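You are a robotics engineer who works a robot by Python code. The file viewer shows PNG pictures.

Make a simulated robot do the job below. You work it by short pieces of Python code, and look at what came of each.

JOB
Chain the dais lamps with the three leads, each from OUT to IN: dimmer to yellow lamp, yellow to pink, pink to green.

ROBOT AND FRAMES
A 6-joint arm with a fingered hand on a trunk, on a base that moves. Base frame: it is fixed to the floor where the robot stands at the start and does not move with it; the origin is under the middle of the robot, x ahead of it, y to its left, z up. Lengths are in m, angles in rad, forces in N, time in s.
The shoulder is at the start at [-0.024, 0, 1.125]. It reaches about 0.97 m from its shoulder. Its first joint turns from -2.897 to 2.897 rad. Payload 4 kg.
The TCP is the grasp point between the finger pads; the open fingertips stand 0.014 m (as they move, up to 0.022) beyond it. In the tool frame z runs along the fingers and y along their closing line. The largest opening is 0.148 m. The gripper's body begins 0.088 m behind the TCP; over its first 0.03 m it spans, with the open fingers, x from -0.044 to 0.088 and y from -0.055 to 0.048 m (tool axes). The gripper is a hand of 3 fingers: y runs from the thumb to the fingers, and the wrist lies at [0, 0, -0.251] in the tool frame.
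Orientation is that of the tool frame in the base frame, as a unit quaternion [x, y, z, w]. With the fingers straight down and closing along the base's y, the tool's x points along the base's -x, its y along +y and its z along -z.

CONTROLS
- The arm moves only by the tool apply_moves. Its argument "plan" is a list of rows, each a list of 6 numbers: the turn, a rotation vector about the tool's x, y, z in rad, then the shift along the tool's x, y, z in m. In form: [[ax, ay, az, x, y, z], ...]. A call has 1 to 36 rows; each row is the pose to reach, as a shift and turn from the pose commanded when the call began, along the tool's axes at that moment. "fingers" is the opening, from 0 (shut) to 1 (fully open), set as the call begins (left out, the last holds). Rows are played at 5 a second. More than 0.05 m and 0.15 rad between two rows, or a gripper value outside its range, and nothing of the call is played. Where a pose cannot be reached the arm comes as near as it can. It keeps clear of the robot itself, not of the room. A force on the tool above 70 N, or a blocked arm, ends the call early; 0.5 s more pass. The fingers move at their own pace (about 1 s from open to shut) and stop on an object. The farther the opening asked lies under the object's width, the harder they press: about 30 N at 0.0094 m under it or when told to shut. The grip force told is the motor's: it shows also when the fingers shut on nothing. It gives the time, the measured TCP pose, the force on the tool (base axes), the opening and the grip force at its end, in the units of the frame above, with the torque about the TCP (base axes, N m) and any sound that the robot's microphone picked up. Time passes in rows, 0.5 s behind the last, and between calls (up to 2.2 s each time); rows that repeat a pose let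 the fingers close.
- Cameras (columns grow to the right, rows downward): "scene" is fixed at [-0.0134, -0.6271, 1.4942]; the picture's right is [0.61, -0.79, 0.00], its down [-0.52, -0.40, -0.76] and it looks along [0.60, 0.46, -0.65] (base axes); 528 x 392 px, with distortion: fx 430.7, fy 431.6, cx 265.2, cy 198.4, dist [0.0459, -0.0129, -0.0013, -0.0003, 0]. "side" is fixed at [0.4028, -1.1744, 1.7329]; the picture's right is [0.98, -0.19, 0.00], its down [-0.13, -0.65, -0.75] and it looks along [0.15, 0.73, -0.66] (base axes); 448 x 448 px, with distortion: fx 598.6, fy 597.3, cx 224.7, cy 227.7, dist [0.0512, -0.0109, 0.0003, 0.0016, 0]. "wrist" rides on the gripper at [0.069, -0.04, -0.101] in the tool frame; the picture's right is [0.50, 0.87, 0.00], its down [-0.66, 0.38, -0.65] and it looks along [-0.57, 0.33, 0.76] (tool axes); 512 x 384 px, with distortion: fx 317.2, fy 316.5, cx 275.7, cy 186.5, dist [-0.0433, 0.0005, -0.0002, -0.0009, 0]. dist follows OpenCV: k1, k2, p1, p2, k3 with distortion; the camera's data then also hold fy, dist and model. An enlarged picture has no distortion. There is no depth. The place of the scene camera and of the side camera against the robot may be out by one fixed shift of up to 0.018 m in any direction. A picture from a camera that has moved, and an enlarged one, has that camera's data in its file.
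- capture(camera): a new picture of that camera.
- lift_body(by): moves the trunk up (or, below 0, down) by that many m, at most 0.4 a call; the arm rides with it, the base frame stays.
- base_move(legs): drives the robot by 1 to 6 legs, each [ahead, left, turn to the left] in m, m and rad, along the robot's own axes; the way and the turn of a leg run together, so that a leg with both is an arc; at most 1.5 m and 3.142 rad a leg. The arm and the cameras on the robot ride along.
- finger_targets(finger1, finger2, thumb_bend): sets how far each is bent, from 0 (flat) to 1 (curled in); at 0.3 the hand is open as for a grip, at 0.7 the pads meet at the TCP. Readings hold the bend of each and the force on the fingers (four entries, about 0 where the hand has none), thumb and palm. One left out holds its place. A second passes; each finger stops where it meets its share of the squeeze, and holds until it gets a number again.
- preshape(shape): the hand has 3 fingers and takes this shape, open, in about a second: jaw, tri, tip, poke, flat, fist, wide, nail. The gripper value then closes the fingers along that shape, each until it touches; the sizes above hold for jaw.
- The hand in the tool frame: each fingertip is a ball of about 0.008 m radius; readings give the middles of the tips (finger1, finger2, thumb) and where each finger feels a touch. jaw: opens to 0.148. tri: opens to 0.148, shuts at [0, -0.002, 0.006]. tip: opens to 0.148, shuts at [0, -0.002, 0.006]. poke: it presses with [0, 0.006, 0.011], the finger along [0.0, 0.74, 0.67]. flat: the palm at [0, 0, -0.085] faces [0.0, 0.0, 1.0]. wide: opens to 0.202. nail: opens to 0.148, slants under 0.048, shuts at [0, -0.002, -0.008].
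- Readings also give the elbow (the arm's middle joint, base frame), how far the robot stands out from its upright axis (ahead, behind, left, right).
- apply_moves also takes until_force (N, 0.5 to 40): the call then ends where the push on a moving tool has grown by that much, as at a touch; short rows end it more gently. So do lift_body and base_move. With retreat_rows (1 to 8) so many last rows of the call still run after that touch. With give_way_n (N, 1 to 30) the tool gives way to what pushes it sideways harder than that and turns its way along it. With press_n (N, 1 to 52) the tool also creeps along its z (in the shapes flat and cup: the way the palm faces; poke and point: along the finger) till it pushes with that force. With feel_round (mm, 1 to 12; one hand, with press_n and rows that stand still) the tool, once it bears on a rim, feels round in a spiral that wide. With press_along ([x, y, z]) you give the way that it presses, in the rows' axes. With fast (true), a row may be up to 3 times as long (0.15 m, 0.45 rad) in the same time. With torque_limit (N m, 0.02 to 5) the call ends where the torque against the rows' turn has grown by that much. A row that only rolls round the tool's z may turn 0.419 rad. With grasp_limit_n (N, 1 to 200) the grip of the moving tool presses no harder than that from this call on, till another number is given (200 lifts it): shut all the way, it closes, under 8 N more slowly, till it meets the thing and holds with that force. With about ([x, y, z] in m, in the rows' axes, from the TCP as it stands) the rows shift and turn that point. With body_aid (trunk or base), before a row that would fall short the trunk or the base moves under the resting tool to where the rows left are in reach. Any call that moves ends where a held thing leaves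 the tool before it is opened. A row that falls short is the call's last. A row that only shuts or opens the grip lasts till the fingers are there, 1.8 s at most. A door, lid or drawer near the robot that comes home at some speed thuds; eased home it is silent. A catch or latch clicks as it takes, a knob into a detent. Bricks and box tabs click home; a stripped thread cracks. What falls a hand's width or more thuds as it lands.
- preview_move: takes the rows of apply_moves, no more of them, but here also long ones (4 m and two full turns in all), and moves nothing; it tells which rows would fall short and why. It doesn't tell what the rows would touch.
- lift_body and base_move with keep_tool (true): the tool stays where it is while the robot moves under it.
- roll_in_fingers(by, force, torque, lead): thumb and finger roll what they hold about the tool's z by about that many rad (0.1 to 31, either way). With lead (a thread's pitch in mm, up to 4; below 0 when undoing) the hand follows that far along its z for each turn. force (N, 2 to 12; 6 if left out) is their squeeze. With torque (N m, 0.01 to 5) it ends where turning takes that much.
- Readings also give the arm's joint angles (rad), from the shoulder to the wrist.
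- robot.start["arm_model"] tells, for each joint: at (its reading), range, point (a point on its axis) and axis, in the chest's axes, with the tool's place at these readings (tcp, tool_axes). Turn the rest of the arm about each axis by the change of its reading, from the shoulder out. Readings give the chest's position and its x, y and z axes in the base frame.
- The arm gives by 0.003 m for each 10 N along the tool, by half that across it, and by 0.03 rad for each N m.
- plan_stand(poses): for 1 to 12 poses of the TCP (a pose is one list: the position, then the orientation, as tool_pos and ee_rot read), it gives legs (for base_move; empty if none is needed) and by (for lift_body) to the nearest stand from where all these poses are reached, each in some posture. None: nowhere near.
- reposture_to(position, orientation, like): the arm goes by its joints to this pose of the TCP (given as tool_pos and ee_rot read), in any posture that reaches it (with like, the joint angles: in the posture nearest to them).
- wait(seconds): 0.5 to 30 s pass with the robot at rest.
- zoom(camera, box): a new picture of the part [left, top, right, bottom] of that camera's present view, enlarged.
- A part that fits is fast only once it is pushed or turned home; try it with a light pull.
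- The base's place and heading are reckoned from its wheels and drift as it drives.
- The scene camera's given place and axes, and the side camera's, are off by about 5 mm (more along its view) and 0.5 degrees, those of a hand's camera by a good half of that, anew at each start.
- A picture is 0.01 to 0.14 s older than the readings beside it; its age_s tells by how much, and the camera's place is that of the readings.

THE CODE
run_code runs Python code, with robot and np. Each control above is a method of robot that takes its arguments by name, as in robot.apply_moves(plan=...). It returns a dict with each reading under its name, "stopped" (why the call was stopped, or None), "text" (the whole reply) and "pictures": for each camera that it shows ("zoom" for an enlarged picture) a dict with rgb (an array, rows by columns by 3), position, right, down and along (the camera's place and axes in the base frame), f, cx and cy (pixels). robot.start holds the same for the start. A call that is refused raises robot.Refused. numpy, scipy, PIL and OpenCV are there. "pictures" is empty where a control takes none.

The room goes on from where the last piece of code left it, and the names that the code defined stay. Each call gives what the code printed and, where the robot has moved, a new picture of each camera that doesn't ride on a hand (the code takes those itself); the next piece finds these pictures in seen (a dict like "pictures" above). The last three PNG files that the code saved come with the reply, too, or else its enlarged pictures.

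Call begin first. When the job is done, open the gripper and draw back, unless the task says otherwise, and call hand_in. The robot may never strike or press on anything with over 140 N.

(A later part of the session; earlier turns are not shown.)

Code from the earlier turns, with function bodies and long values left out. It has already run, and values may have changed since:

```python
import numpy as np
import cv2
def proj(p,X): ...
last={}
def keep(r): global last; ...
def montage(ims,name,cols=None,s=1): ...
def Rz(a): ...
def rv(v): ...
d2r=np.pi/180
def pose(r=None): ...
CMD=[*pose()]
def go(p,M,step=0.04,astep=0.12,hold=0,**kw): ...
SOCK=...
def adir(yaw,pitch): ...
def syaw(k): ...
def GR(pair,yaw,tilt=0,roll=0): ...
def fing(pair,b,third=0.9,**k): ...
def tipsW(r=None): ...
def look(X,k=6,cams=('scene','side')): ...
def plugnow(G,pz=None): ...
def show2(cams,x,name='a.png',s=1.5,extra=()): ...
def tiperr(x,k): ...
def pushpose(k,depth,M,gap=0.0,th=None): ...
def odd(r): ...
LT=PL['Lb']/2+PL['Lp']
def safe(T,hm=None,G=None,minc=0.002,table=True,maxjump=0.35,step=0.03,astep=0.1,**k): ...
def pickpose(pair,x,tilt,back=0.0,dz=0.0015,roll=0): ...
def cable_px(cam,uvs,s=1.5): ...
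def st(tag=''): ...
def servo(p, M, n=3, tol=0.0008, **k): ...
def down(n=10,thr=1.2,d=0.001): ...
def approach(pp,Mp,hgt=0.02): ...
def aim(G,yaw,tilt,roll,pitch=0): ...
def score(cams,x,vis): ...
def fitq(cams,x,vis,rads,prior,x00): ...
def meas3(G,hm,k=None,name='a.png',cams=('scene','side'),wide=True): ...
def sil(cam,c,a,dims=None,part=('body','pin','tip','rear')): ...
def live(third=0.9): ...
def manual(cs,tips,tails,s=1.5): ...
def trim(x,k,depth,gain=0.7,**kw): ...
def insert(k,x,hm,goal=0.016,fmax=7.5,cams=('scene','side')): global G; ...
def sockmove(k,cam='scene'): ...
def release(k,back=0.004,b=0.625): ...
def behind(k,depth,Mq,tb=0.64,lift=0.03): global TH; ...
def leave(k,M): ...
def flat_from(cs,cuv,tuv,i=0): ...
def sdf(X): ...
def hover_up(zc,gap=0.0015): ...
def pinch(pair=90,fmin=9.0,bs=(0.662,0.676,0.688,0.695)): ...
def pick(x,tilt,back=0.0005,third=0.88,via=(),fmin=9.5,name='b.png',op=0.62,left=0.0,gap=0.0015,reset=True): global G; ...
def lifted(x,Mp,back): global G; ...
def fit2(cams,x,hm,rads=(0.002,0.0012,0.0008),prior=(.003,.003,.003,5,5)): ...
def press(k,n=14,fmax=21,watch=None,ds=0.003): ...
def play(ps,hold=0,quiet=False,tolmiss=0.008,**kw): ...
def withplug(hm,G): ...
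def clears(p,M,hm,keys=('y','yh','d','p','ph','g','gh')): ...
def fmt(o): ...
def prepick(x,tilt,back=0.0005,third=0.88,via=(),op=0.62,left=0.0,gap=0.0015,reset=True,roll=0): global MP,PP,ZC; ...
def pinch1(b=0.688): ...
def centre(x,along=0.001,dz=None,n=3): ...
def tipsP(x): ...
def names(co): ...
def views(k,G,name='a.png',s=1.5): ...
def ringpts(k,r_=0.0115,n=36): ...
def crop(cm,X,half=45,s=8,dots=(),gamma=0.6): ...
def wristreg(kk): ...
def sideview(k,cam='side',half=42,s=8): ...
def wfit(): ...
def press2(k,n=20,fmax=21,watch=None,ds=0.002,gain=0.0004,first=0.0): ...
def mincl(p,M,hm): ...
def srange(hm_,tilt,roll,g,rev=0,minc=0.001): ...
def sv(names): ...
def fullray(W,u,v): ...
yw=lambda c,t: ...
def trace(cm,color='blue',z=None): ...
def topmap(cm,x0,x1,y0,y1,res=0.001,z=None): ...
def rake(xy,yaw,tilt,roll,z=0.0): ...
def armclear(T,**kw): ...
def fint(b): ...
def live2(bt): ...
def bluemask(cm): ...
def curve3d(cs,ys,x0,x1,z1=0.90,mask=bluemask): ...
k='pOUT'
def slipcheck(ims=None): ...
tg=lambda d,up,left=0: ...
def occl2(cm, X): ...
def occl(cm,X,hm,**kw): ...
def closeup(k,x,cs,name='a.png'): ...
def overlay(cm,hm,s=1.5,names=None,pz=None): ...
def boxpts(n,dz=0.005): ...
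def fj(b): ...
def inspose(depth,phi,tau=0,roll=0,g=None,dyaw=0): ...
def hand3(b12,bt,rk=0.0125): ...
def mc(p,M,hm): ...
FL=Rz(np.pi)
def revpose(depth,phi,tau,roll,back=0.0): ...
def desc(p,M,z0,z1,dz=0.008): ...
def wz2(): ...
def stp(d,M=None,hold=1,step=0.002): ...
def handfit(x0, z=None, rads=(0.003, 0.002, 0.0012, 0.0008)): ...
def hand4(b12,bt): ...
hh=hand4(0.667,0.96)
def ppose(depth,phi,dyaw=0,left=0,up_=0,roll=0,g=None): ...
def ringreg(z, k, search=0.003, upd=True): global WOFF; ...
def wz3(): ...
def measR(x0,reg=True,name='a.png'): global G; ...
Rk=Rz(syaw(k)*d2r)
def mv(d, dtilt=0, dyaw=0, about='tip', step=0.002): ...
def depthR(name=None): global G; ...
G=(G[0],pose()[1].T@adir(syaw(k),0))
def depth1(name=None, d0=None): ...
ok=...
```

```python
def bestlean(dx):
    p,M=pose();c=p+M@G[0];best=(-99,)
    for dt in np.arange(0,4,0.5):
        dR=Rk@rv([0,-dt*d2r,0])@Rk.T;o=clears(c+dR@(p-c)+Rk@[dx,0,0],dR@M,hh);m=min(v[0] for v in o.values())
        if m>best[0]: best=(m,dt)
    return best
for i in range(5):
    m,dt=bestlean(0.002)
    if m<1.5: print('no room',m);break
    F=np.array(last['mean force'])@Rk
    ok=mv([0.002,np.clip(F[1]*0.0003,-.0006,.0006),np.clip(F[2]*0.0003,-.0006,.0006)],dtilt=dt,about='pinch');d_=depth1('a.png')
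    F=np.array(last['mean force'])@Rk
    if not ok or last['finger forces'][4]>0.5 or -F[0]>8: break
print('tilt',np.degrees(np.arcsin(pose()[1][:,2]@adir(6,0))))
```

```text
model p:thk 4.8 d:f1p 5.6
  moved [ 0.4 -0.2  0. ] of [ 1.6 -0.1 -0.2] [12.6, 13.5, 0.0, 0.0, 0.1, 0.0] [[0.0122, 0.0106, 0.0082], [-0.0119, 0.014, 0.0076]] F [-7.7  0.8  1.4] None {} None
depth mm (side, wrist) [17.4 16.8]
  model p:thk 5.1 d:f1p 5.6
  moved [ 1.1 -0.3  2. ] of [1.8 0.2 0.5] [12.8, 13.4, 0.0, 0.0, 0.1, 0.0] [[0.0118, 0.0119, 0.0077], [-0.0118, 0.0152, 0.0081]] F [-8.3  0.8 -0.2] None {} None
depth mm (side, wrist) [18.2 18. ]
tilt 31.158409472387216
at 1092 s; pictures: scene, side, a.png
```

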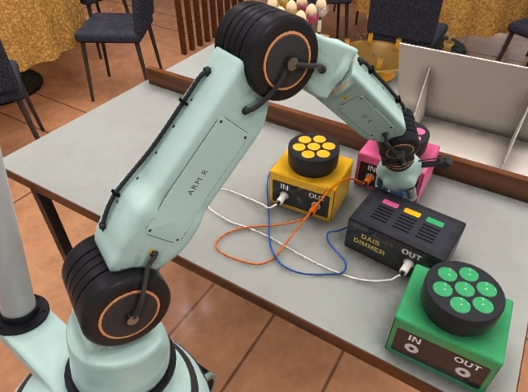

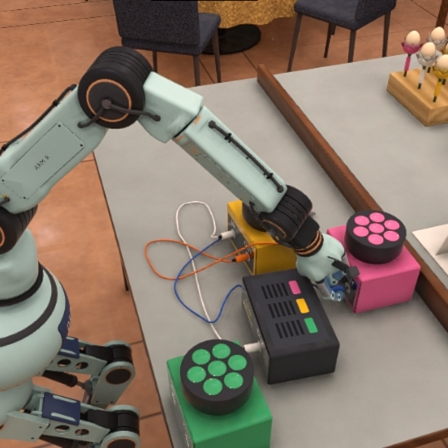

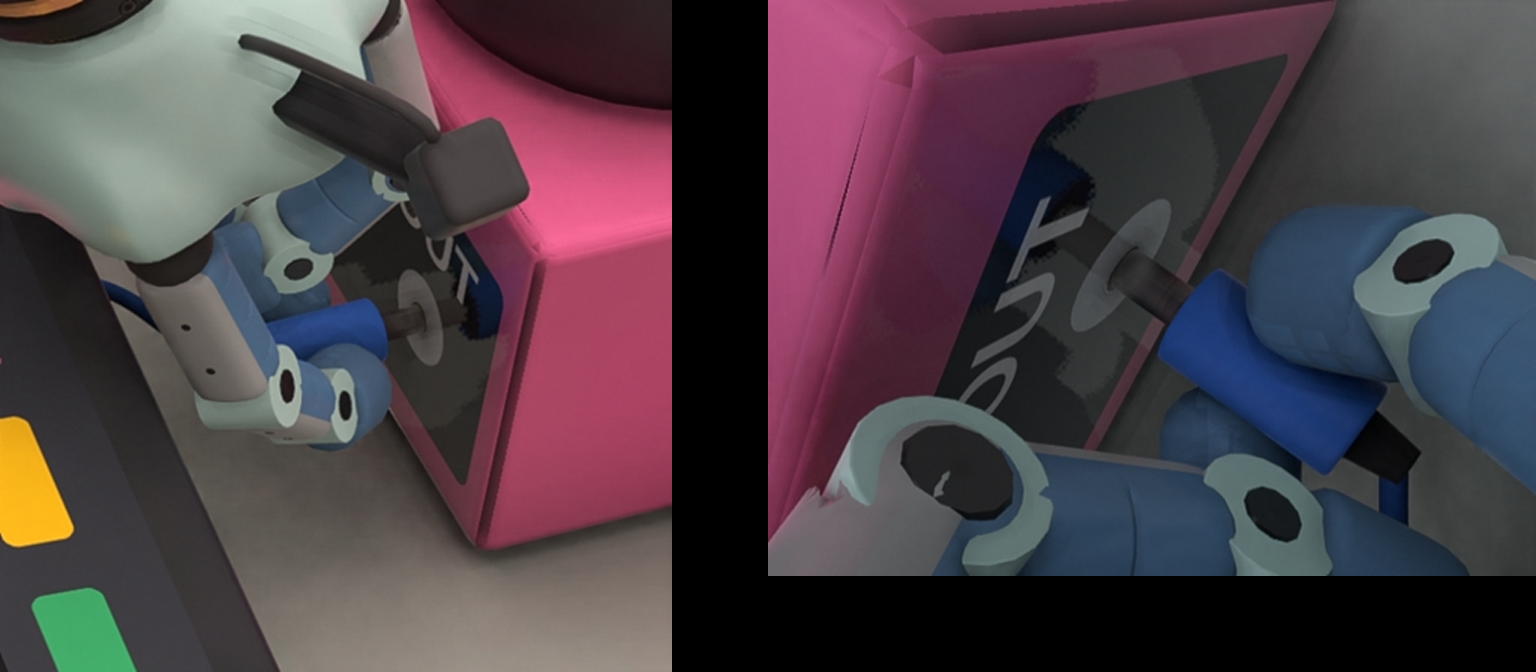

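```python
def tipmid(): return Rk.T@(tipsW()[:2].mean(0)-SOCK[k])
print('mid loaded',(tipmid()*1000).round(1))
ok=mv([-0.003,0,0],dtilt=-3,about='pinch');print('mid',(tipmid()*1000).round(1))
F=np.array(last['mean force'])@Rk
if F[0]<-3: ok=mv([-0.002,0,0],dtilt=-2,about='pinch');print('mid',(tipmid()*1000).round(1))
MID=tipmid();print(last['touch'])
fing(90,0.637,None);keep(robot.wait(seconds=1));st('open');print('mid',(tipmid()*1000).round(1));CMD[:]=pose()
d_=depth1('a.png')
ho=hand4(0.637,0.96)
Mc=pose()[1];yawc=np.degrees(np.arctan2(-Mc[0,0],Mc[1,0]))%360-180;print('hand yaw',yawc,'x axis',Mc[:,0])
def tpose(s,beta,yaw=None,g=np.array([0,0.0065,0.0065]),lat=None):
    M=GR(90,yawc if yaw is None else yaw,beta,0)@FL;l=MID[1:] if lat is None else lat
    return SOCK[k]+Rk@np.r_[-s,l]-M@g,M
for s in (0.028,0.034,0.04,0.044,0.048,0.05):
    best=max(((mc(*tpose(s,b,yw_),ho)[0],b,yw_) for b in range(-8,30) for yw_ in (yawc,4)));print(s,best,fmt(mc(*tpose(s,best[1],best[2]),ho)[1]))
```

```text
mid loaded [-26.4  -0.7  -1.3]
  model p:thk 5.7 d:f1p 5.4
  moved [-0.3 -0.1 -0.4] of [-2.5 -0.  -0.2] [11.6, 11.6, 0.0, 0.0, 0.0, 0.0] [[0.0119, 0.0101, 0.0076], [-0.0121, 0.0143, 0.0077]] F [-3.5 -0.2 -0.7] None {} None
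mid [-26.3  -0.7  -0.5]
  model p:thk 3.3 d:f1p 7.7
  moved [ 0.2  0.4 -3.3] of [-1.7 -0.  -0.1] [11.1, 11.3, 0.0, 0.0, 0.1, 0.1] [[0.0121, 0.0086, 0.0066], [-0.012, 0.0133, 0.0076]] F [-1.1 -0.  -0.5] None {} None
mid [-25.6  -0.5  -2.5]
[[0.0069, 0.0101, 0.0085], [-0.0069, 0.0117, 0.0082], None]
open 1097.0 [[0.0178, 0.0112, 0.0063], [-0.018, 0.0101, 0.0061], [0.0001, 0.0269, -0.0308]] [0.0, 0.0, 0.0, 0.0, 0.1, 0.0] None None
mid [-25.7  -0.3  -1.5]
depth mm (side, wrist) [18.5 17.2]
hand yaw 0.2697988771669486 x axis [ 0.0047 -1.     -0.0076]
0.028 (np.float64(3.8), 23, np.float64(0.2697988771669486)) p:thk 4.0 d:f1p 3.8
0.034 (np.float64(3.0), 17, np.float64(0.2697988771669486)) p:thk 3.9 d:f1k 3.0
0.04 (np.float64(2.6), 10, np.float64(0.2697988771669486)) p:thk 3.0 ph:palm 16.9 d:f1k 2.6
0.044 (np.float64(2.3), 5, np.float64(0.2697988771669486)) p:thk 2.3 ph:palm 11.9 d:f1k 2.9
0.048 (np.float64(1.7), 2, np.float64(0.2697988771669486)) p:thb 3.0 ph:palm 10.6 d:f1k 1.7
0.05 (np.float64(1.6), 0, np.float64(0.2697988771669486)) p:thb 2.1 ph:palm 9.2 d:f1k 1.6
at 1097 s; pictures: scene, side, a.png
```

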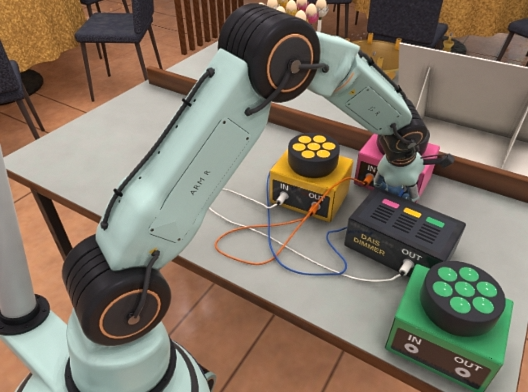

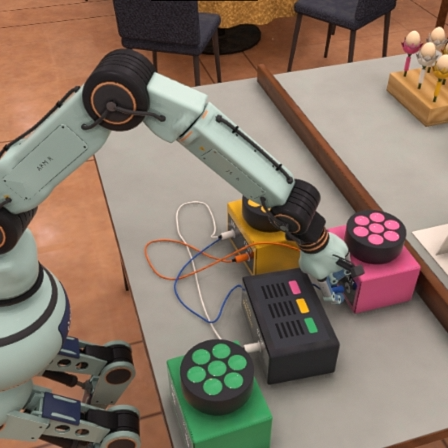

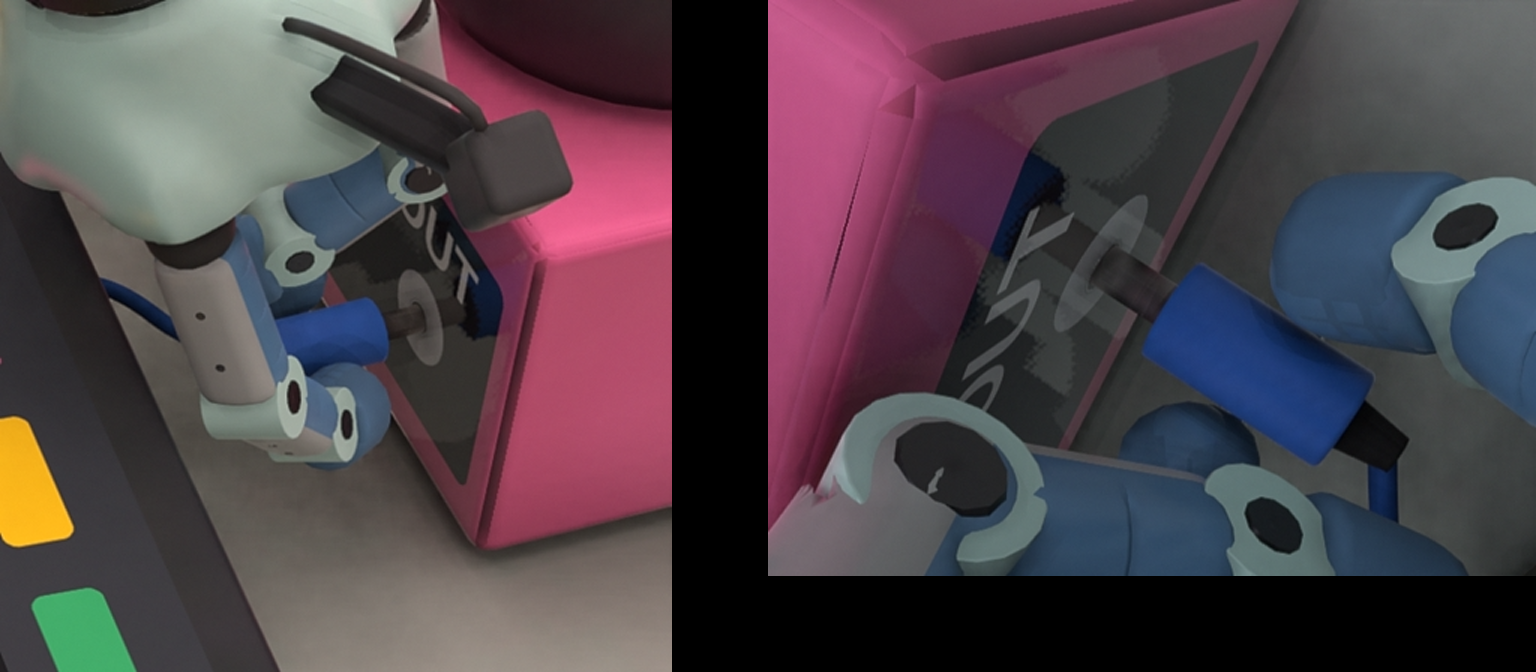

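```python
LAT=np.array([-0.0005,-0.003])
for s,b,yw_ in ((0.028,23,0.5),(0.034,17,1),(0.04,10,1.5),(0.044,5.5,2),(0.048,2,2.5)):
    p_,M_=tpose(s,b,yw_,lat=LAT);r=go(p_,M_,step=0.002,astep=0.03,hold=2,quiet=True)
    print(s,(tipmid()*1000).round(1),r['finger forces'],r.get('touch'),r['mean force'],fmt(clears(*pose(),ho)))
    if r['stopped'] or max(r['finger forces'])>1.5: break
d_=depth1('a.png')
```

```text
0.028 [-32.   -0.2  -2. ] [0.1, 0.0, 0.1, 0.0, 0.0, 0.0] None [-0.02, -0.19, 0.15] p:thk 3.8 d:f1p 5.0
0.034 [-36.8  -1.6  -1.5] [0.0, 0.0, 0.1, 0.1, 0.0, 0.0] None [0.08, 0.33, 0.02] p:thk 2.9 d:f1k 4.8
0.04 [-45.5   0.5  -1.7] [0.1, 0.0, 0.1, 0.0, 0.0, 0.0] None [-0.01, 0.04, 0.03] p:thk 4.2 ph:palm 18.0 d:f1k 2.4
0.044 [-48.2  -0.3  -2.1] [0.0, 0.1, 0.0, 0.1, 0.0, 0.0] None [0.35, 0.05, -0.12] p:thk 3.2 ph:palm 13.7 d:f2k 3.2
0.048 [-52.8   0.9  -2.2] [0.1, 0.1, 0.0, 0.1, 0.0, 0.1] None [1.06, -0.11, 0.32] p:thb 3.7 ph:palm 11.3 d:f2k 1.7
depth mm (side, wrist) [18.3 18.1]
at 1104 s; pictures: scene, side, a.png
```

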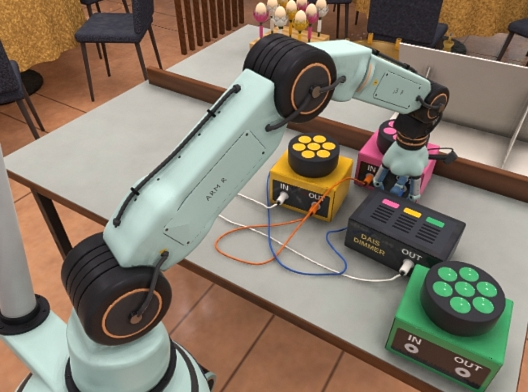

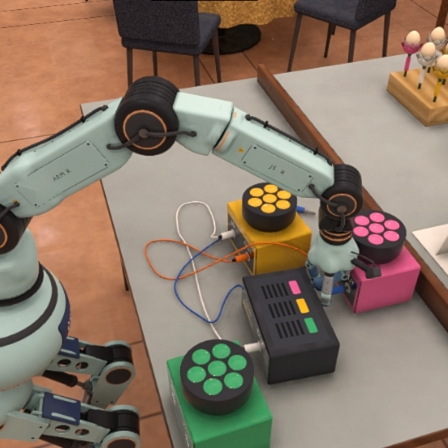

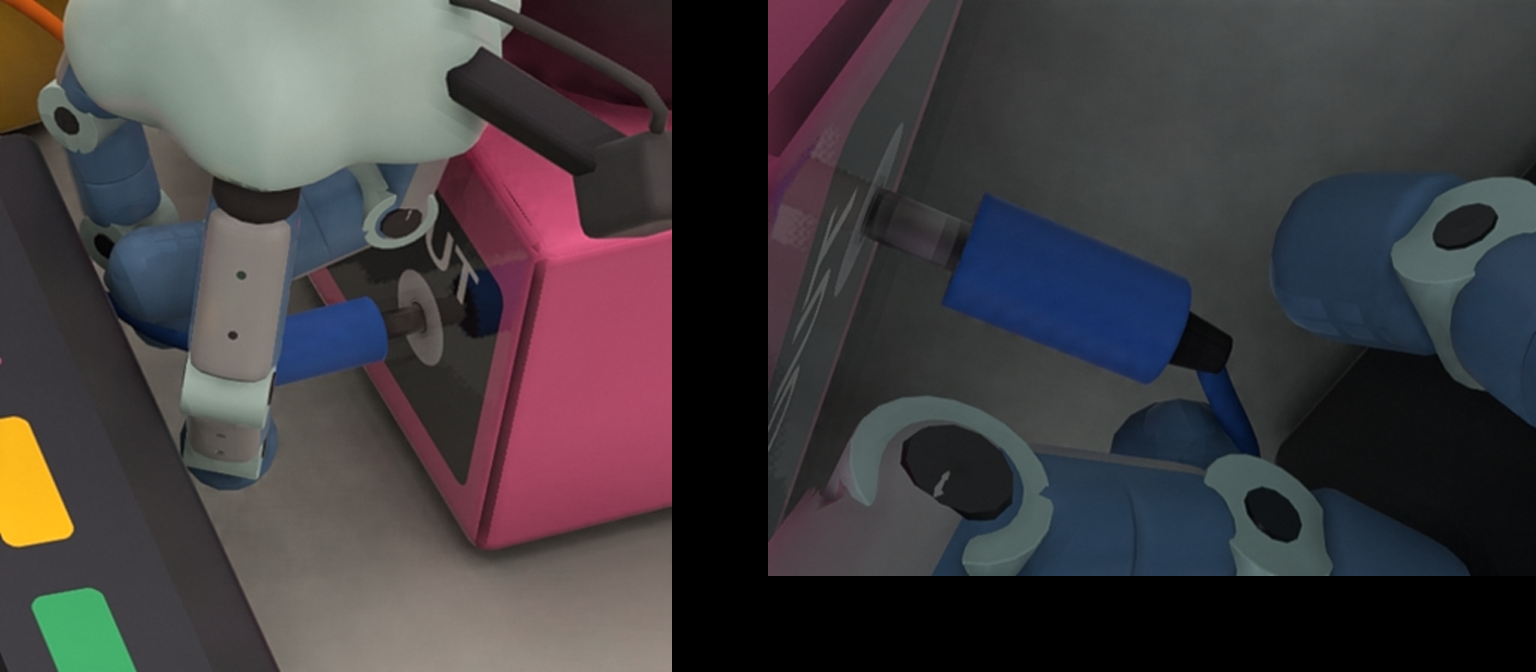

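```python
p_,M_=tpose(0.0465,3.5,2.5,lat=np.array([-0.001,-0.003]));r=go(p_,M_,step=0.002,astep=0.03,hold=2,quiet=True);print((tipmid()*1000).round(1))
fing(90,0.692,None);keep(robot.wait(seconds=1));st('closed');print((tipmid()*1000).round(1),np.array(last['mean force'])@Rk)
d_=depth1('a.png')
```

```text
[-53.   -0.4  -0.9]
closed 1106.5 [[0.0093, 0.0048, 0.0046], [-0.0128, 0.0062, 0.0084], [0.0001, 0.0259, -0.0313]] [2.4, 0.0, 0.0, 0.1, 0.0, 0.0] [[0.0025, 0.0046, 0.0072], None, None] None
[-46.8   1.5  -0.3] [-2.8505 -0.1428  0.22  ]
depth mm (side, wrist) [18.5 18.6]
at 1106 s; pictures: scene, side, a.png
```

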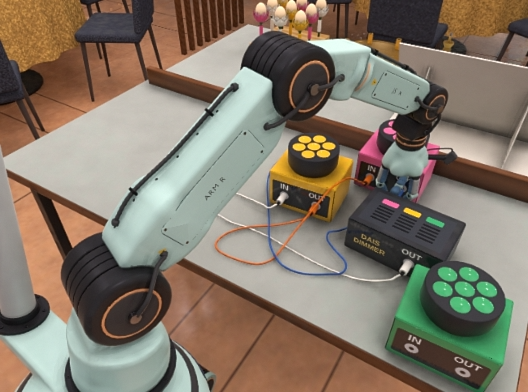

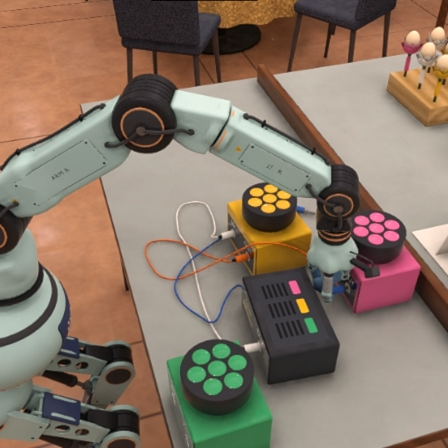

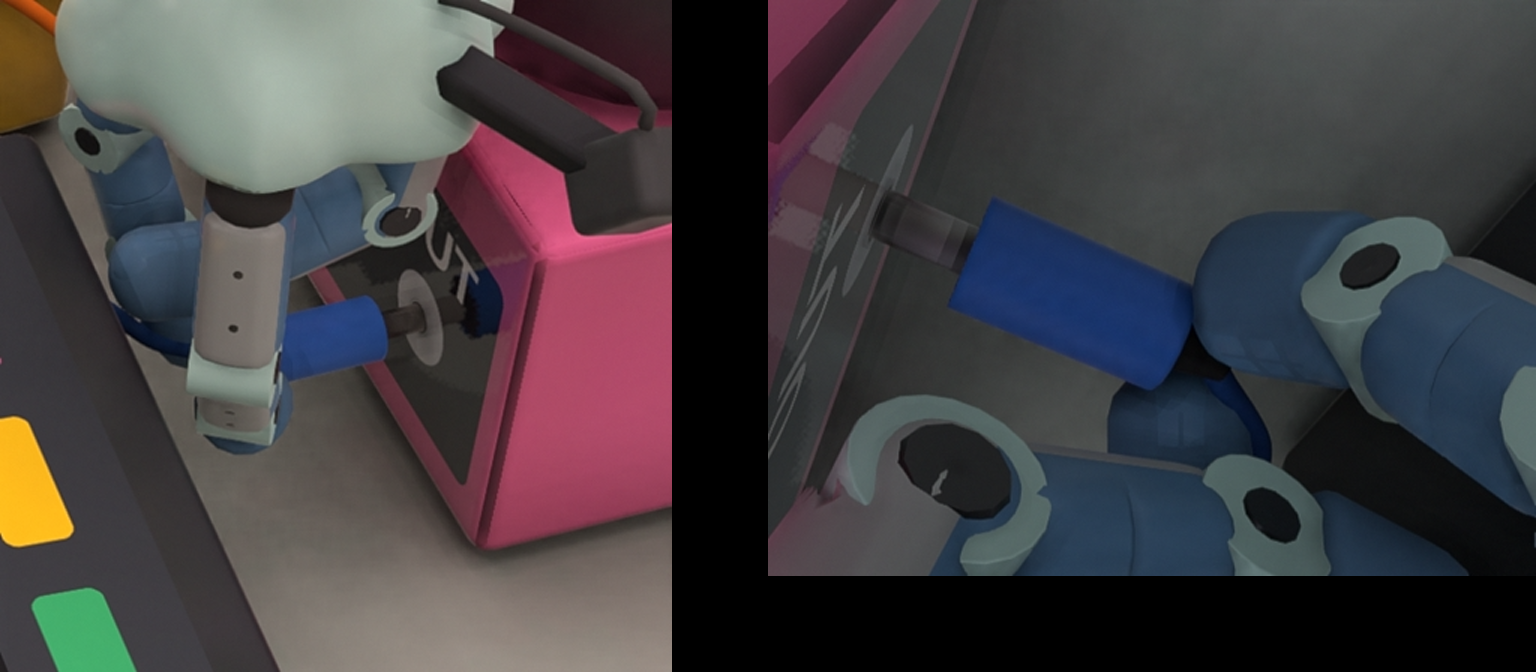

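```python
hh=hand4(0.68,0.96)
def pushR(n,fmax=14,ds=0.002):
    global G
    for i in range(n):
        G=(np.array(last['fingertips'][:2]).mean(0),pose()[1].T@adir(syaw(k),0))
        m,dt=bestlean(ds)
        if m<1.0: print('no room',m);return False
        F=np.array(last['mean force'])@Rk;adv=ds if np.linalg.norm(F[1:])<max(1.8,-F[0]*0.2) else 0
        mv([adv,np.clip(F[1]*0.0004,-.001,.001),np.clip(F[2]*0.0004,-.001,.001)],dtilt=dt if adv else 0,about='pinch');print('  mid',(tipmid()*1000).round(1));d_=depth1('a.png')
        F=np.array(last['mean force'])@Rk
        if 'snap' in str(odd(last)): return True
        if last['stopped'] or last['finger forces'][4]>1.5 or -F[0]>fmax or abs(tipmid()[2]+0.001)>0.004: return False
    return False
print(pushR(5))
```

```text
model p:thk 4.5 ph:palm 14.8 d:f2k 4.1
  moved [ 1.3  0.6 -1.5] of [ 1.8 -0.1  0.3] [6.2, 1.8, 0.0, 0.0, 0.0, 0.1] [[0.0098, 0.0041, 0.0073], [-0.0095, 0.006, 0.0064]] F [-3.8 -0.2 -0. ] None {} None
  mid [-44.8   0.1  -2.3]
depth mm (side, wrist) [19.  18.3]
  model p:thk 3.9 ph:palm 15.0 d:f2k 4.4
  moved [ 2.8  1.1 -0.1] of [ 1.9 -0.1  0.1] [6.2, 5.9, 0.0, 0.0, 0.0, 0.0] [[0.0108, 0.0063, 0.0072], [-0.0071, 0.0065, 0.0053]] F [-7.4  4.   0.8] None {} None
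  mid [-43.4  -0.4  -2. ]
depth mm (side, wrist) [19.2 19.1]
  model p:thk 2.9 ph:palm 13.4 d:f2k 5.3
  moved [-1.8  0.1  1.5] of [-0.   1.   0.3] [6.4, 5.3, 0.0, 0.1, 0.0, 0.0] [[0.0126, 0.006, 0.0078], [-0.0071, 0.0065, 0.0053]] F [-5.8  2.5  0.4] None {} None
  mid [-45.1  -1.2  -0.8]
depth mm (side, wrist) [19.2 18.5]
  model p:thk 4.8 ph:palm 15.0 d:f2k 3.6
  moved [-0.7 -0.3 -0.3] of [-0.   1.   0.2] [6.5, 5.1, 0.0, 0.0, 0.0, 0.0] [[0.0126, 0.006, 0.0078], [-0.0071, 0.0065, 0.0053]] F [-5.3  1.7 -0.4] None {} None
  mid [-45.8  -1.5  -1.1]
depth mm (side, wrist) [19.3 18. ]
  model p:thk 4.4 ph:palm 15.8 d:f2k 3.9
  moved [ 0.8  0.4 -0.2] of [ 1.9  0.7 -0.1] [7.3, 6.0, 0.0, 0.1, 0.0, 0.1] [[0.0126, 0.006, 0.0078], [-0.0056, 0.0072, 0.0057]] F [-7.4  2.2 -0.1] None {} None
  mid [-45.2  -1.8  -1.6]
depth mm (side, wrist) [19.3 17.9]
False
at 1111 s; pictures: scene, side, a.png
```

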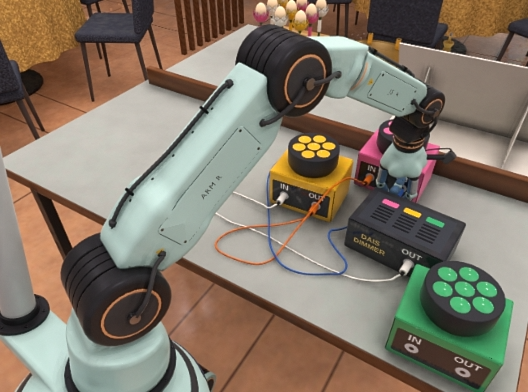

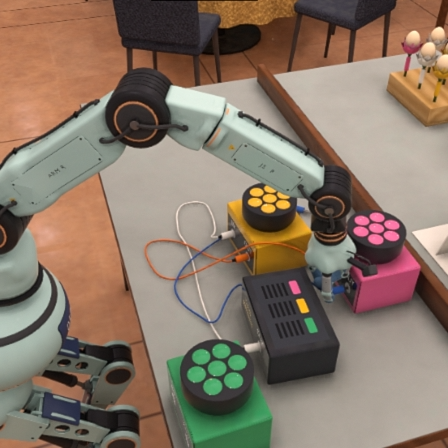

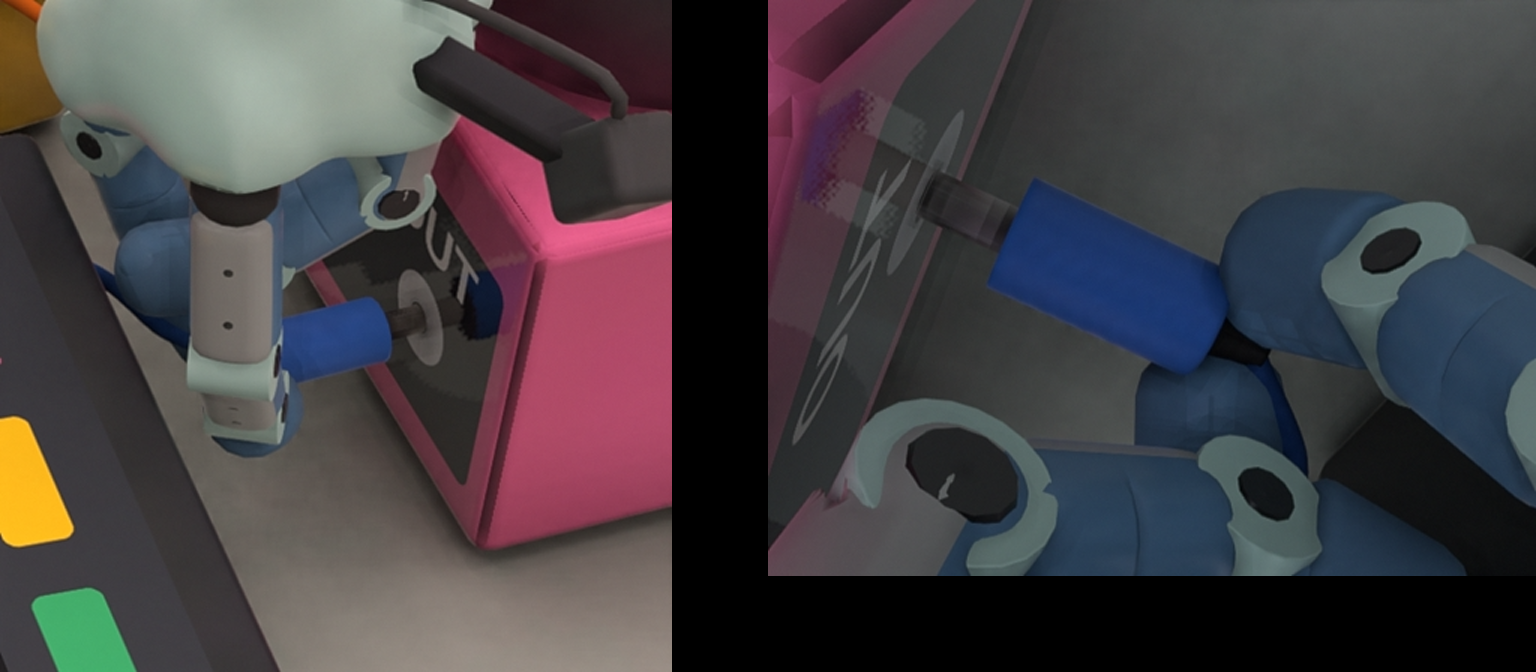

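```python
def pushR(n,fmax=15,ds=0.002):
    global G
    for i in range(n):
        G=(np.array(last['fingertips'][:2]).mean(0),pose()[1].T@adir(syaw(k),0))
        m,dt=bestlean(ds)
        if m<1.0: print('no room',m);return False
        F=np.array(last['mean force'])@Rk;adv=ds if np.linalg.norm(F[1:])<max(2.3,-F[0]*0.25) else 0
        mv([adv,np.clip(F[1]*0.0006,-.0015,.0015),np.clip(F[2]*0.0005,-.001,.001)],dtilt=dt if adv else 0,about='pinch');print('  mid',(tipmid()*1000).round(1));d_=depth1('a.png')
        F=np.array(last['mean force'])@Rk
        if 'snap' in str(odd(last)): return True
        if last['stopped'] or last['finger forces'][4]>1.5 or -F[0]>fmax or abs(tipmid()[2]+0.001)>0.004: return False
    return False
print(pushR(5))
```

```text
model p:thk 4.4 ph:palm 16.4 d:f2k 4.0
  moved [3.4 1.9 0.5] of [1.9 1.3 0.1] [7.8, 5.5, 0.0, 0.0, 0.0, 0.1] [[0.013, 0.0082, 0.0088], [-0.005, 0.0076, 0.006]] F [-8.3  0.2 -0.2] None {} None
  mid [-42.9  -0.4  -2.1]
depth mm (side, wrist) [19.4 17.9]
  model p:thk 4.3 ph:palm 19.2 d:f2k 4.7
STOP/short: stopped in row 6: the held thing left the tool; the commanded pose is now the measured one miss [-0.0023 -0.0022  0.0022]
time: 1114.1
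Traceback (most recent call last):
  File "code191", line 14, in <module>
    print(pushR(5))
          ~~~~~^^^
  File "code191", line 9, in pushR
    mv([adv,np.clip(F[1]*0.0006,-.0015,.0015),np.clip(F[2]*0.0005,-.001,.001)],dtilt=dt if adv else 0,about='pinch');print('  mid',(tipmid()*1000).round(1));d_=depth1('a.png')
    ~~^^^^^^^^^^^^^^^^^^^^^^^^^^^^^^^^^^^^^^^^^^^^^^^^^^^^^^^^^^^^^^^^^^^^^^^^^^^^^^^^^^^^^^^^^^^^^^^^^^^^^^^^^^^^^^
  File "code181", line 9, in mv
    print('  moved',(Rk.T@(pose()[0]-pb)*1000).round(1),'of',(Rk.T@(p2-p)*1000).round(1),r['finger forces'],r['fingertips'][:2],'F',(np.array(r['mean force'])@Rk).round(1),r['stopped'],odd(r), (r.get('touch') or [0,0,None])[2])
                                                                                                                                              ~^^^^^^^^^^^^^^
KeyError: 'mean force'
at 1114 s; pictures: scene, side, a.png
```

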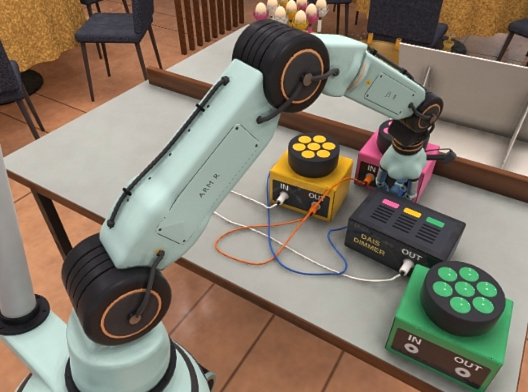

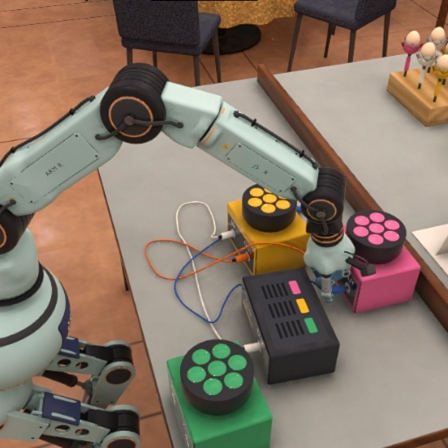

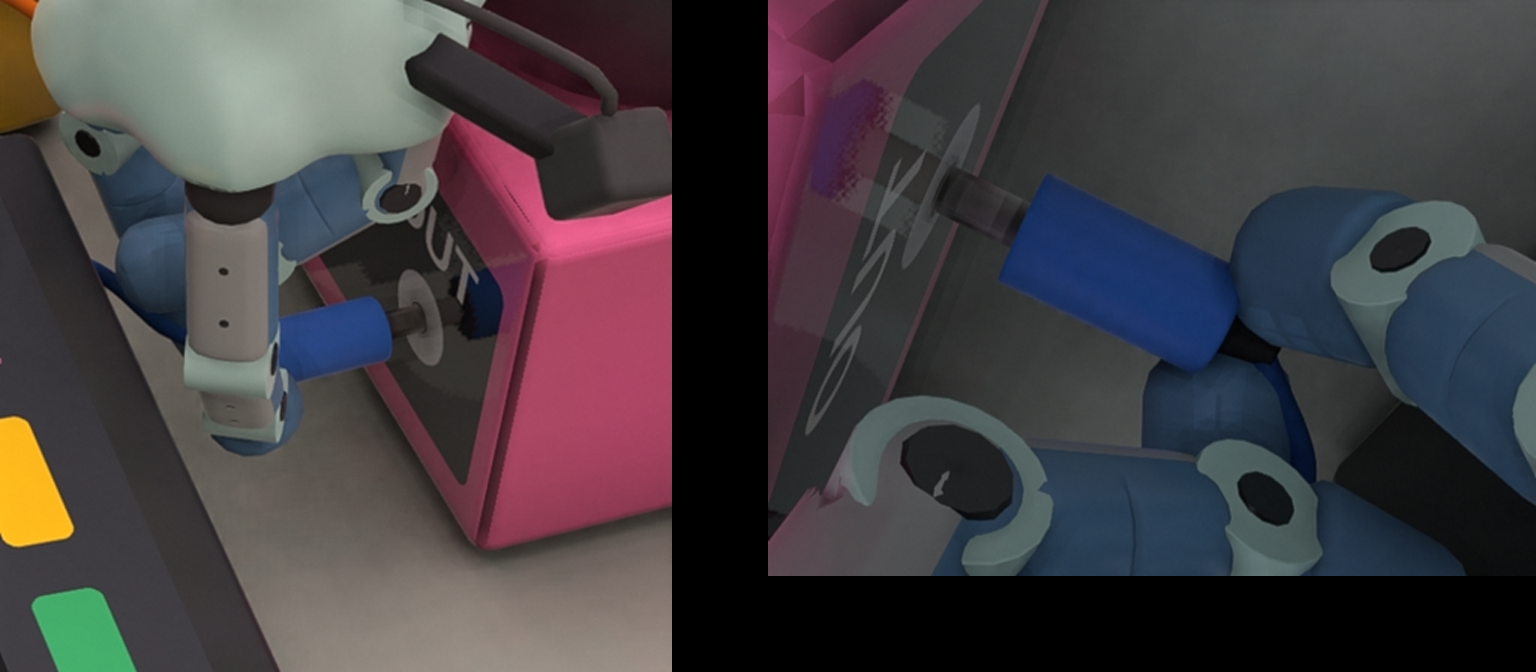

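```python
print(last['text']);print((tipmid()*1000).round(1))
d_=depth1('a.png')
```

```text
time: 1114.1
tool_pos: [0.7736, -0.4149, 0.8514]
ee_rot: [0.719, -0.688, 0.063, -0.074]
force: [-1.5, 0.7, 0.5]
ft_torque: [-0.01, 0.01, -0.01]
width: 0.0286
finger_force: 4.0
shape: fingers
bend: [0.65, 0.66, 0.98]
finger forces: [4.7, 3.8, 0.0, 0.0, 0.1, 0.1]
fingertips: [[0.0121, 0.0111, 0.0078], [-0.0114, 0.0079, 0.0084], [0.0001, 0.0262, -0.031]]
touch: [[0.0084, 0.0082, 0.0092], [-0.0051, 0.0056, 0.0086], -]
joint angles: [0.305, 0.585, 0.0, 1.374, 0.178, 0.824, 2.697]
elbow: [0.4329, -0.3214, 1.2533]
joints allow a turn about the tool's z of: [0.175, -5.585]
trunk travel left (down, up): [-0.16, 0.157]
robot x, y, heading: [0.1841, -0.2504, 0.01]
stands out: [0.622, 0.315, 0.354, 0.263]
chest position: [0.1213, -0.2503, 1.0171]
chest axes: [[0.9813, 0.0056, -0.1923], [-0.0057, 1.0, 0.0], [0.1923, 0.0011, 0.9813]]
stopped in row 6: the held thing left the tool; the commanded pose is now the measured one
[-41.8   0.9  -2.5]
depth mm (side, wrist) [19.6 19.8]
at 1114 s; pictures: a.png
```

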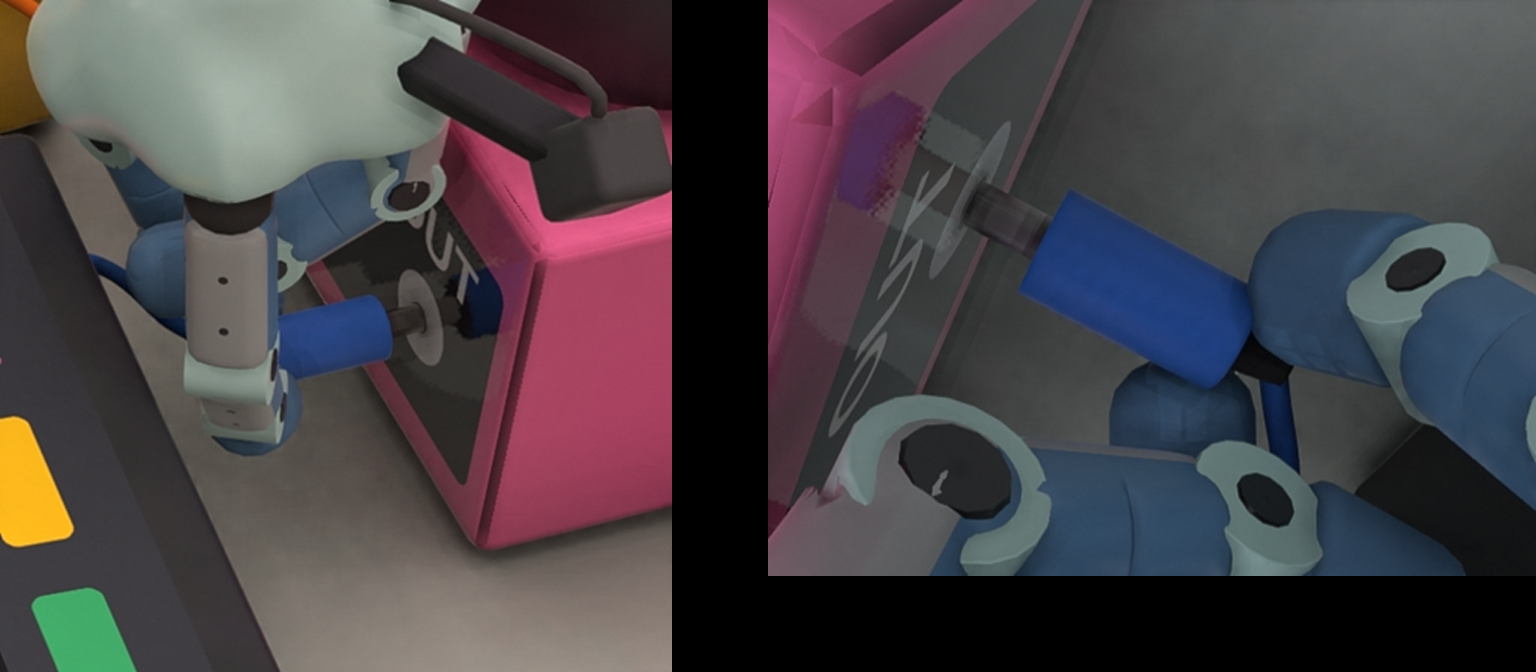

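```python
def mv(d,dtilt=0,dyaw=0,about='tip',step=0.002):
    p,M=CMD;c=p+M@G[0];piv=c+(M@G[1])*LT if about=='tip' else c
    dR=Rz(dyaw*d2r)@Rk@rv([0,-dtilt*d2r,0])@Rk.T
    p2=piv+dR@(p-piv)+Rk@np.array(d,float);M2=dR@M;mo=fmt(clears(p2+(pose()[0]-p),M2,hh))
    r=go(p2,M2,step=step,astep=0.015,hold=2,quiet=True);r.setdefault('mean force',r['force'])
    print(mo,r['finger forces'],r['fingertips'][:2],'F',(np.array(r['mean force'])@Rk).round(1),r['stopped'],odd(r), (r.get('touch') or [0,0,None])[2])
    return (not r['stopped']) and min(r['finger forces'][:2])>8
fing(90,0.645,None);CMD[:]=pose()
p_,M_=tpose(0.0455,4.5,3,lat=np.array([-0.001,-0.0035]));print(fmt(clears(p_,M_,hand4(0.645,0.96))));r=go(p_,M_,step=0.002,astep=0.03,hold=3,quiet=True);print((tipmid()*1000).round(1),r['finger forces'])
fing(90,0.745,None);keep(robot.wait(seconds=1.5));st('closed');print((tipmid()*1000).round(1),np.array(last['mean force'])@Rk,last['bend'])
d_=depth1('a.png')
```

```text
p:thk 3.2 ph:palm 13.0 d:f2k 2.4
[-47.6  -2.2  -1.3] [0.0, 0.0, 0.0, 0.0, 0.0, 0.0]
closed 1119.4 [[0.0081, 0.0036, 0.0043], [-0.0105, 0.0049, 0.0062], [0.0, 0.0259, -0.0342]] [7.6, 4.2, 0.1, 0.1, 0.0, 0.0] [[0.0026, 0.0026, 0.0062], [-0.0062, 0.0018, 0.0066], None] None
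[-44.   -0.4  -1.4] [-6.5587  1.1217  1.18  ] [0.7, 0.68, 0.98]
depth mm (side, wrist) [19.8 19. ]
at 1119 s; pictures: scene, side, a.png
```

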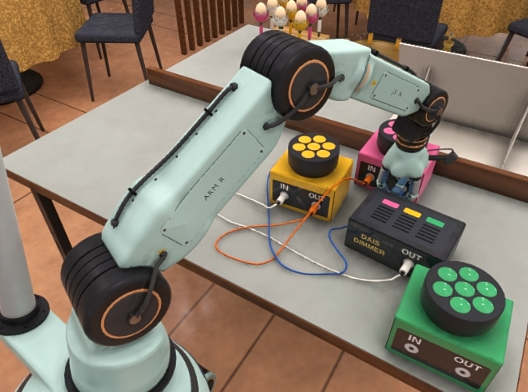

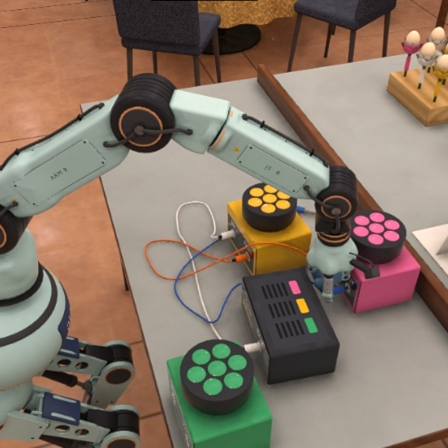

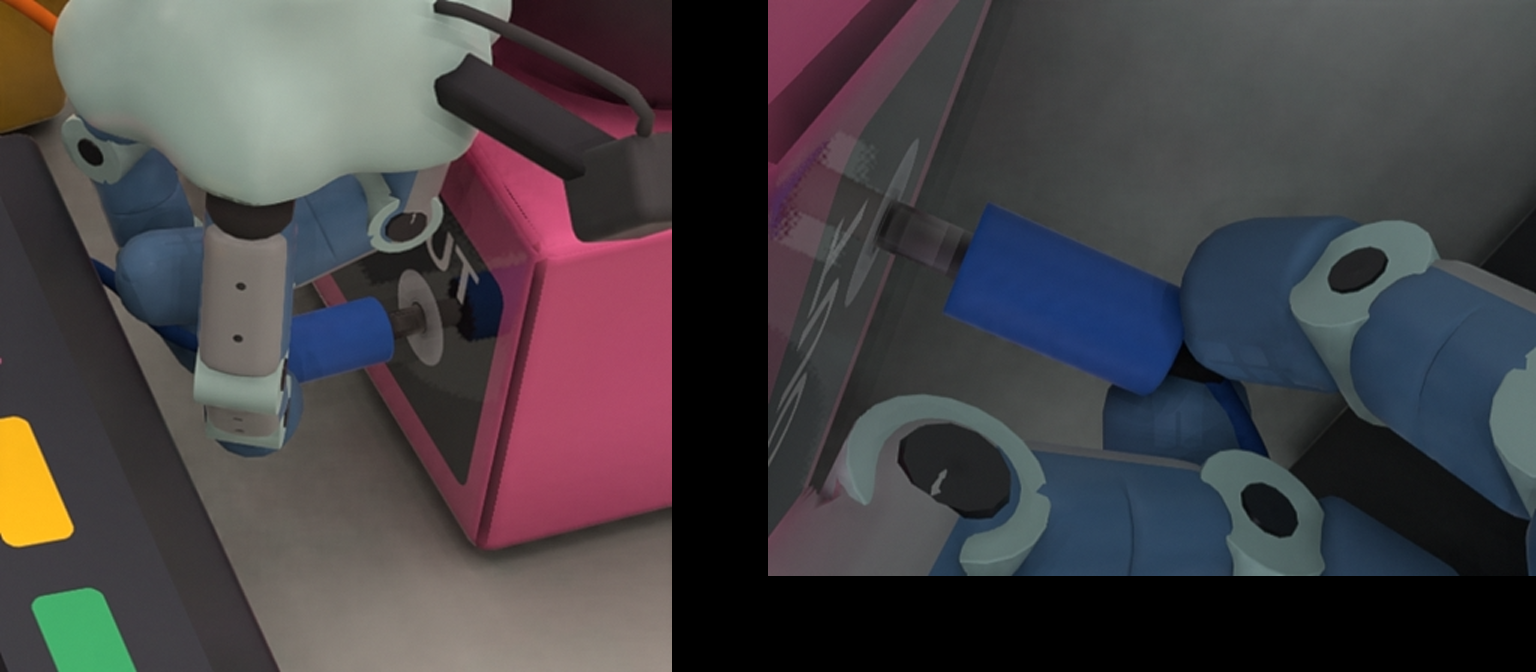

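```python
for i in range(4):
    G=(np.array(last['fingertips'][:2]).mean(0),pose()[1].T@adir(syaw(k),0))
    m,dt=bestlean(0.002);F=np.array(last['mean force'])@Rk
    mv([0.002,np.clip(F[1]*0.0005,-.001,.001),np.clip(F[2]*0.0005,-.001,.001)],dtilt=dt,about='pinch');s_=str(odd(last))
    if last['stopped'] or 'snap' in s_: break
    fing(90,0.745+0.002*(i+1),None);s_=str(odd(last));keep(robot.wait(seconds=0.5));st(s_+str(odd(last)));print('  mid',(tipmid()*1000).round(1),(np.array(last['mean force'])@Rk).round(1),last['bend']);d_=depth1('a.png')
    if d_[0]>26 or -(np.array(last['mean force'])@Rk)[0]>16 or abs(tipmid()[2]+0.0015)>0.004: break
d_=depth1('a.png')
```

```text
p:thk 4.2 ph:palm 16.2 d:f2k 3.9 [9.4, 5.2, 0.1, 0.0, 0.0, 0.0] [[0.008, 0.0034, 0.0051], [-0.0099, 0.0054, 0.0058]] F [-9.1  0.2  1.5] None {} None
{}{} 1122.0 [[0.0089, 0.0038, 0.0049], [-0.0093, 0.0048, 0.0053], [0.0001, 0.0266, -0.0318]] [8.6, 5.6, 0.1, 0.0, 0.0, 0.1] [[0.0035, 0.0033, 0.0055], [-0.0054, 0.0021, 0.0052], None] None
  mid [-44.8  -0.9  -2.8] [-8.6  0.9  0.4] [0.7, 0.69, 0.99]
depth mm (side, wrist) [19.9 19.1]
p:thk 4.8 ph:palm 16.6 d:f2k 3.3 [9.1, 6.1, 0.0, 0.0, 0.0, 0.1] [[0.0086, 0.0044, 0.0049], [-0.0086, 0.0072, 0.0054]] F [-10.6   0.9   0.2] None {} None
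{}{} 1124.3 [[0.0086, 0.0044, 0.0049], [-0.0088, 0.0068, 0.0054], [-0.0006, 0.026, -0.0337]] [9.3, 5.7, 0.0, 0.0, 0.1, 0.0] [[0.0035, 0.0039, 0.0059], [-0.0052, 0.003, 0.0059], None] None
  mid [-42.4   0.4  -0.7] [-10.6   0.1   0.7] [0.69, 0.68, 0.98]
depth mm (side, wrist) [20.  17.8]
p:thk 4.4 ph:palm 19.0 d:f2k 4.1 [9.3, 6.2, 0.0, 0.0, 0.0, 0.0] [[0.0086, 0.0044, 0.0049], [-0.0089, 0.0061, 0.0058]] F [-11.    0.9   0.2] None {} None
{}{} 1127.3 [[0.0095, 0.0042, 0.0049], [-0.0091, 0.0053, 0.0042], [-0.0004, 0.027, -0.0342]] [9.8, 6.6, 0.1, 0.0, 0.0, 0.0] [[0.0035, 0.0025, 0.0051], [-0.0048, 0.0025, 0.0058], None] None
  mid [-41.3  -1.   -2.8] [-9.6  0.9 -0.1] [0.7, 0.69, 0.98]
depth mm (side, wrist) [23.3 22.9]
p:thk 4.9 d:f2k 3.8 [10.0, 6.3, 0.1, 0.0, 0.1, 0.0] [[0.0095, 0.0042, 0.0049], [-0.0091, 0.0053, 0.0042]] F [-9.4  0.1  0.1] None {} None
{}{} 1129.6 [[0.0095, 0.0042, 0.0049], [-0.0091, 0.0053, 0.0042], [-0.0004, 0.027, -0.0342]] [10.0, 6.3, 0.0, 0.0, 0.1, 0.0] [[0.0044, 0.0025, 0.0046], [-0.0047, 0.0017, 0.0052], None] None
  mid [-38.8  -1.4  -1.3] [-8.2  0.2  0. ] [0.7, 0.69, 1.0]
depth mm (side, wrist) [24.9 24.2]
depth mm (side, wrist) [24.9 24.2]
at 1130 s; pictures: scene, side, a.png
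```

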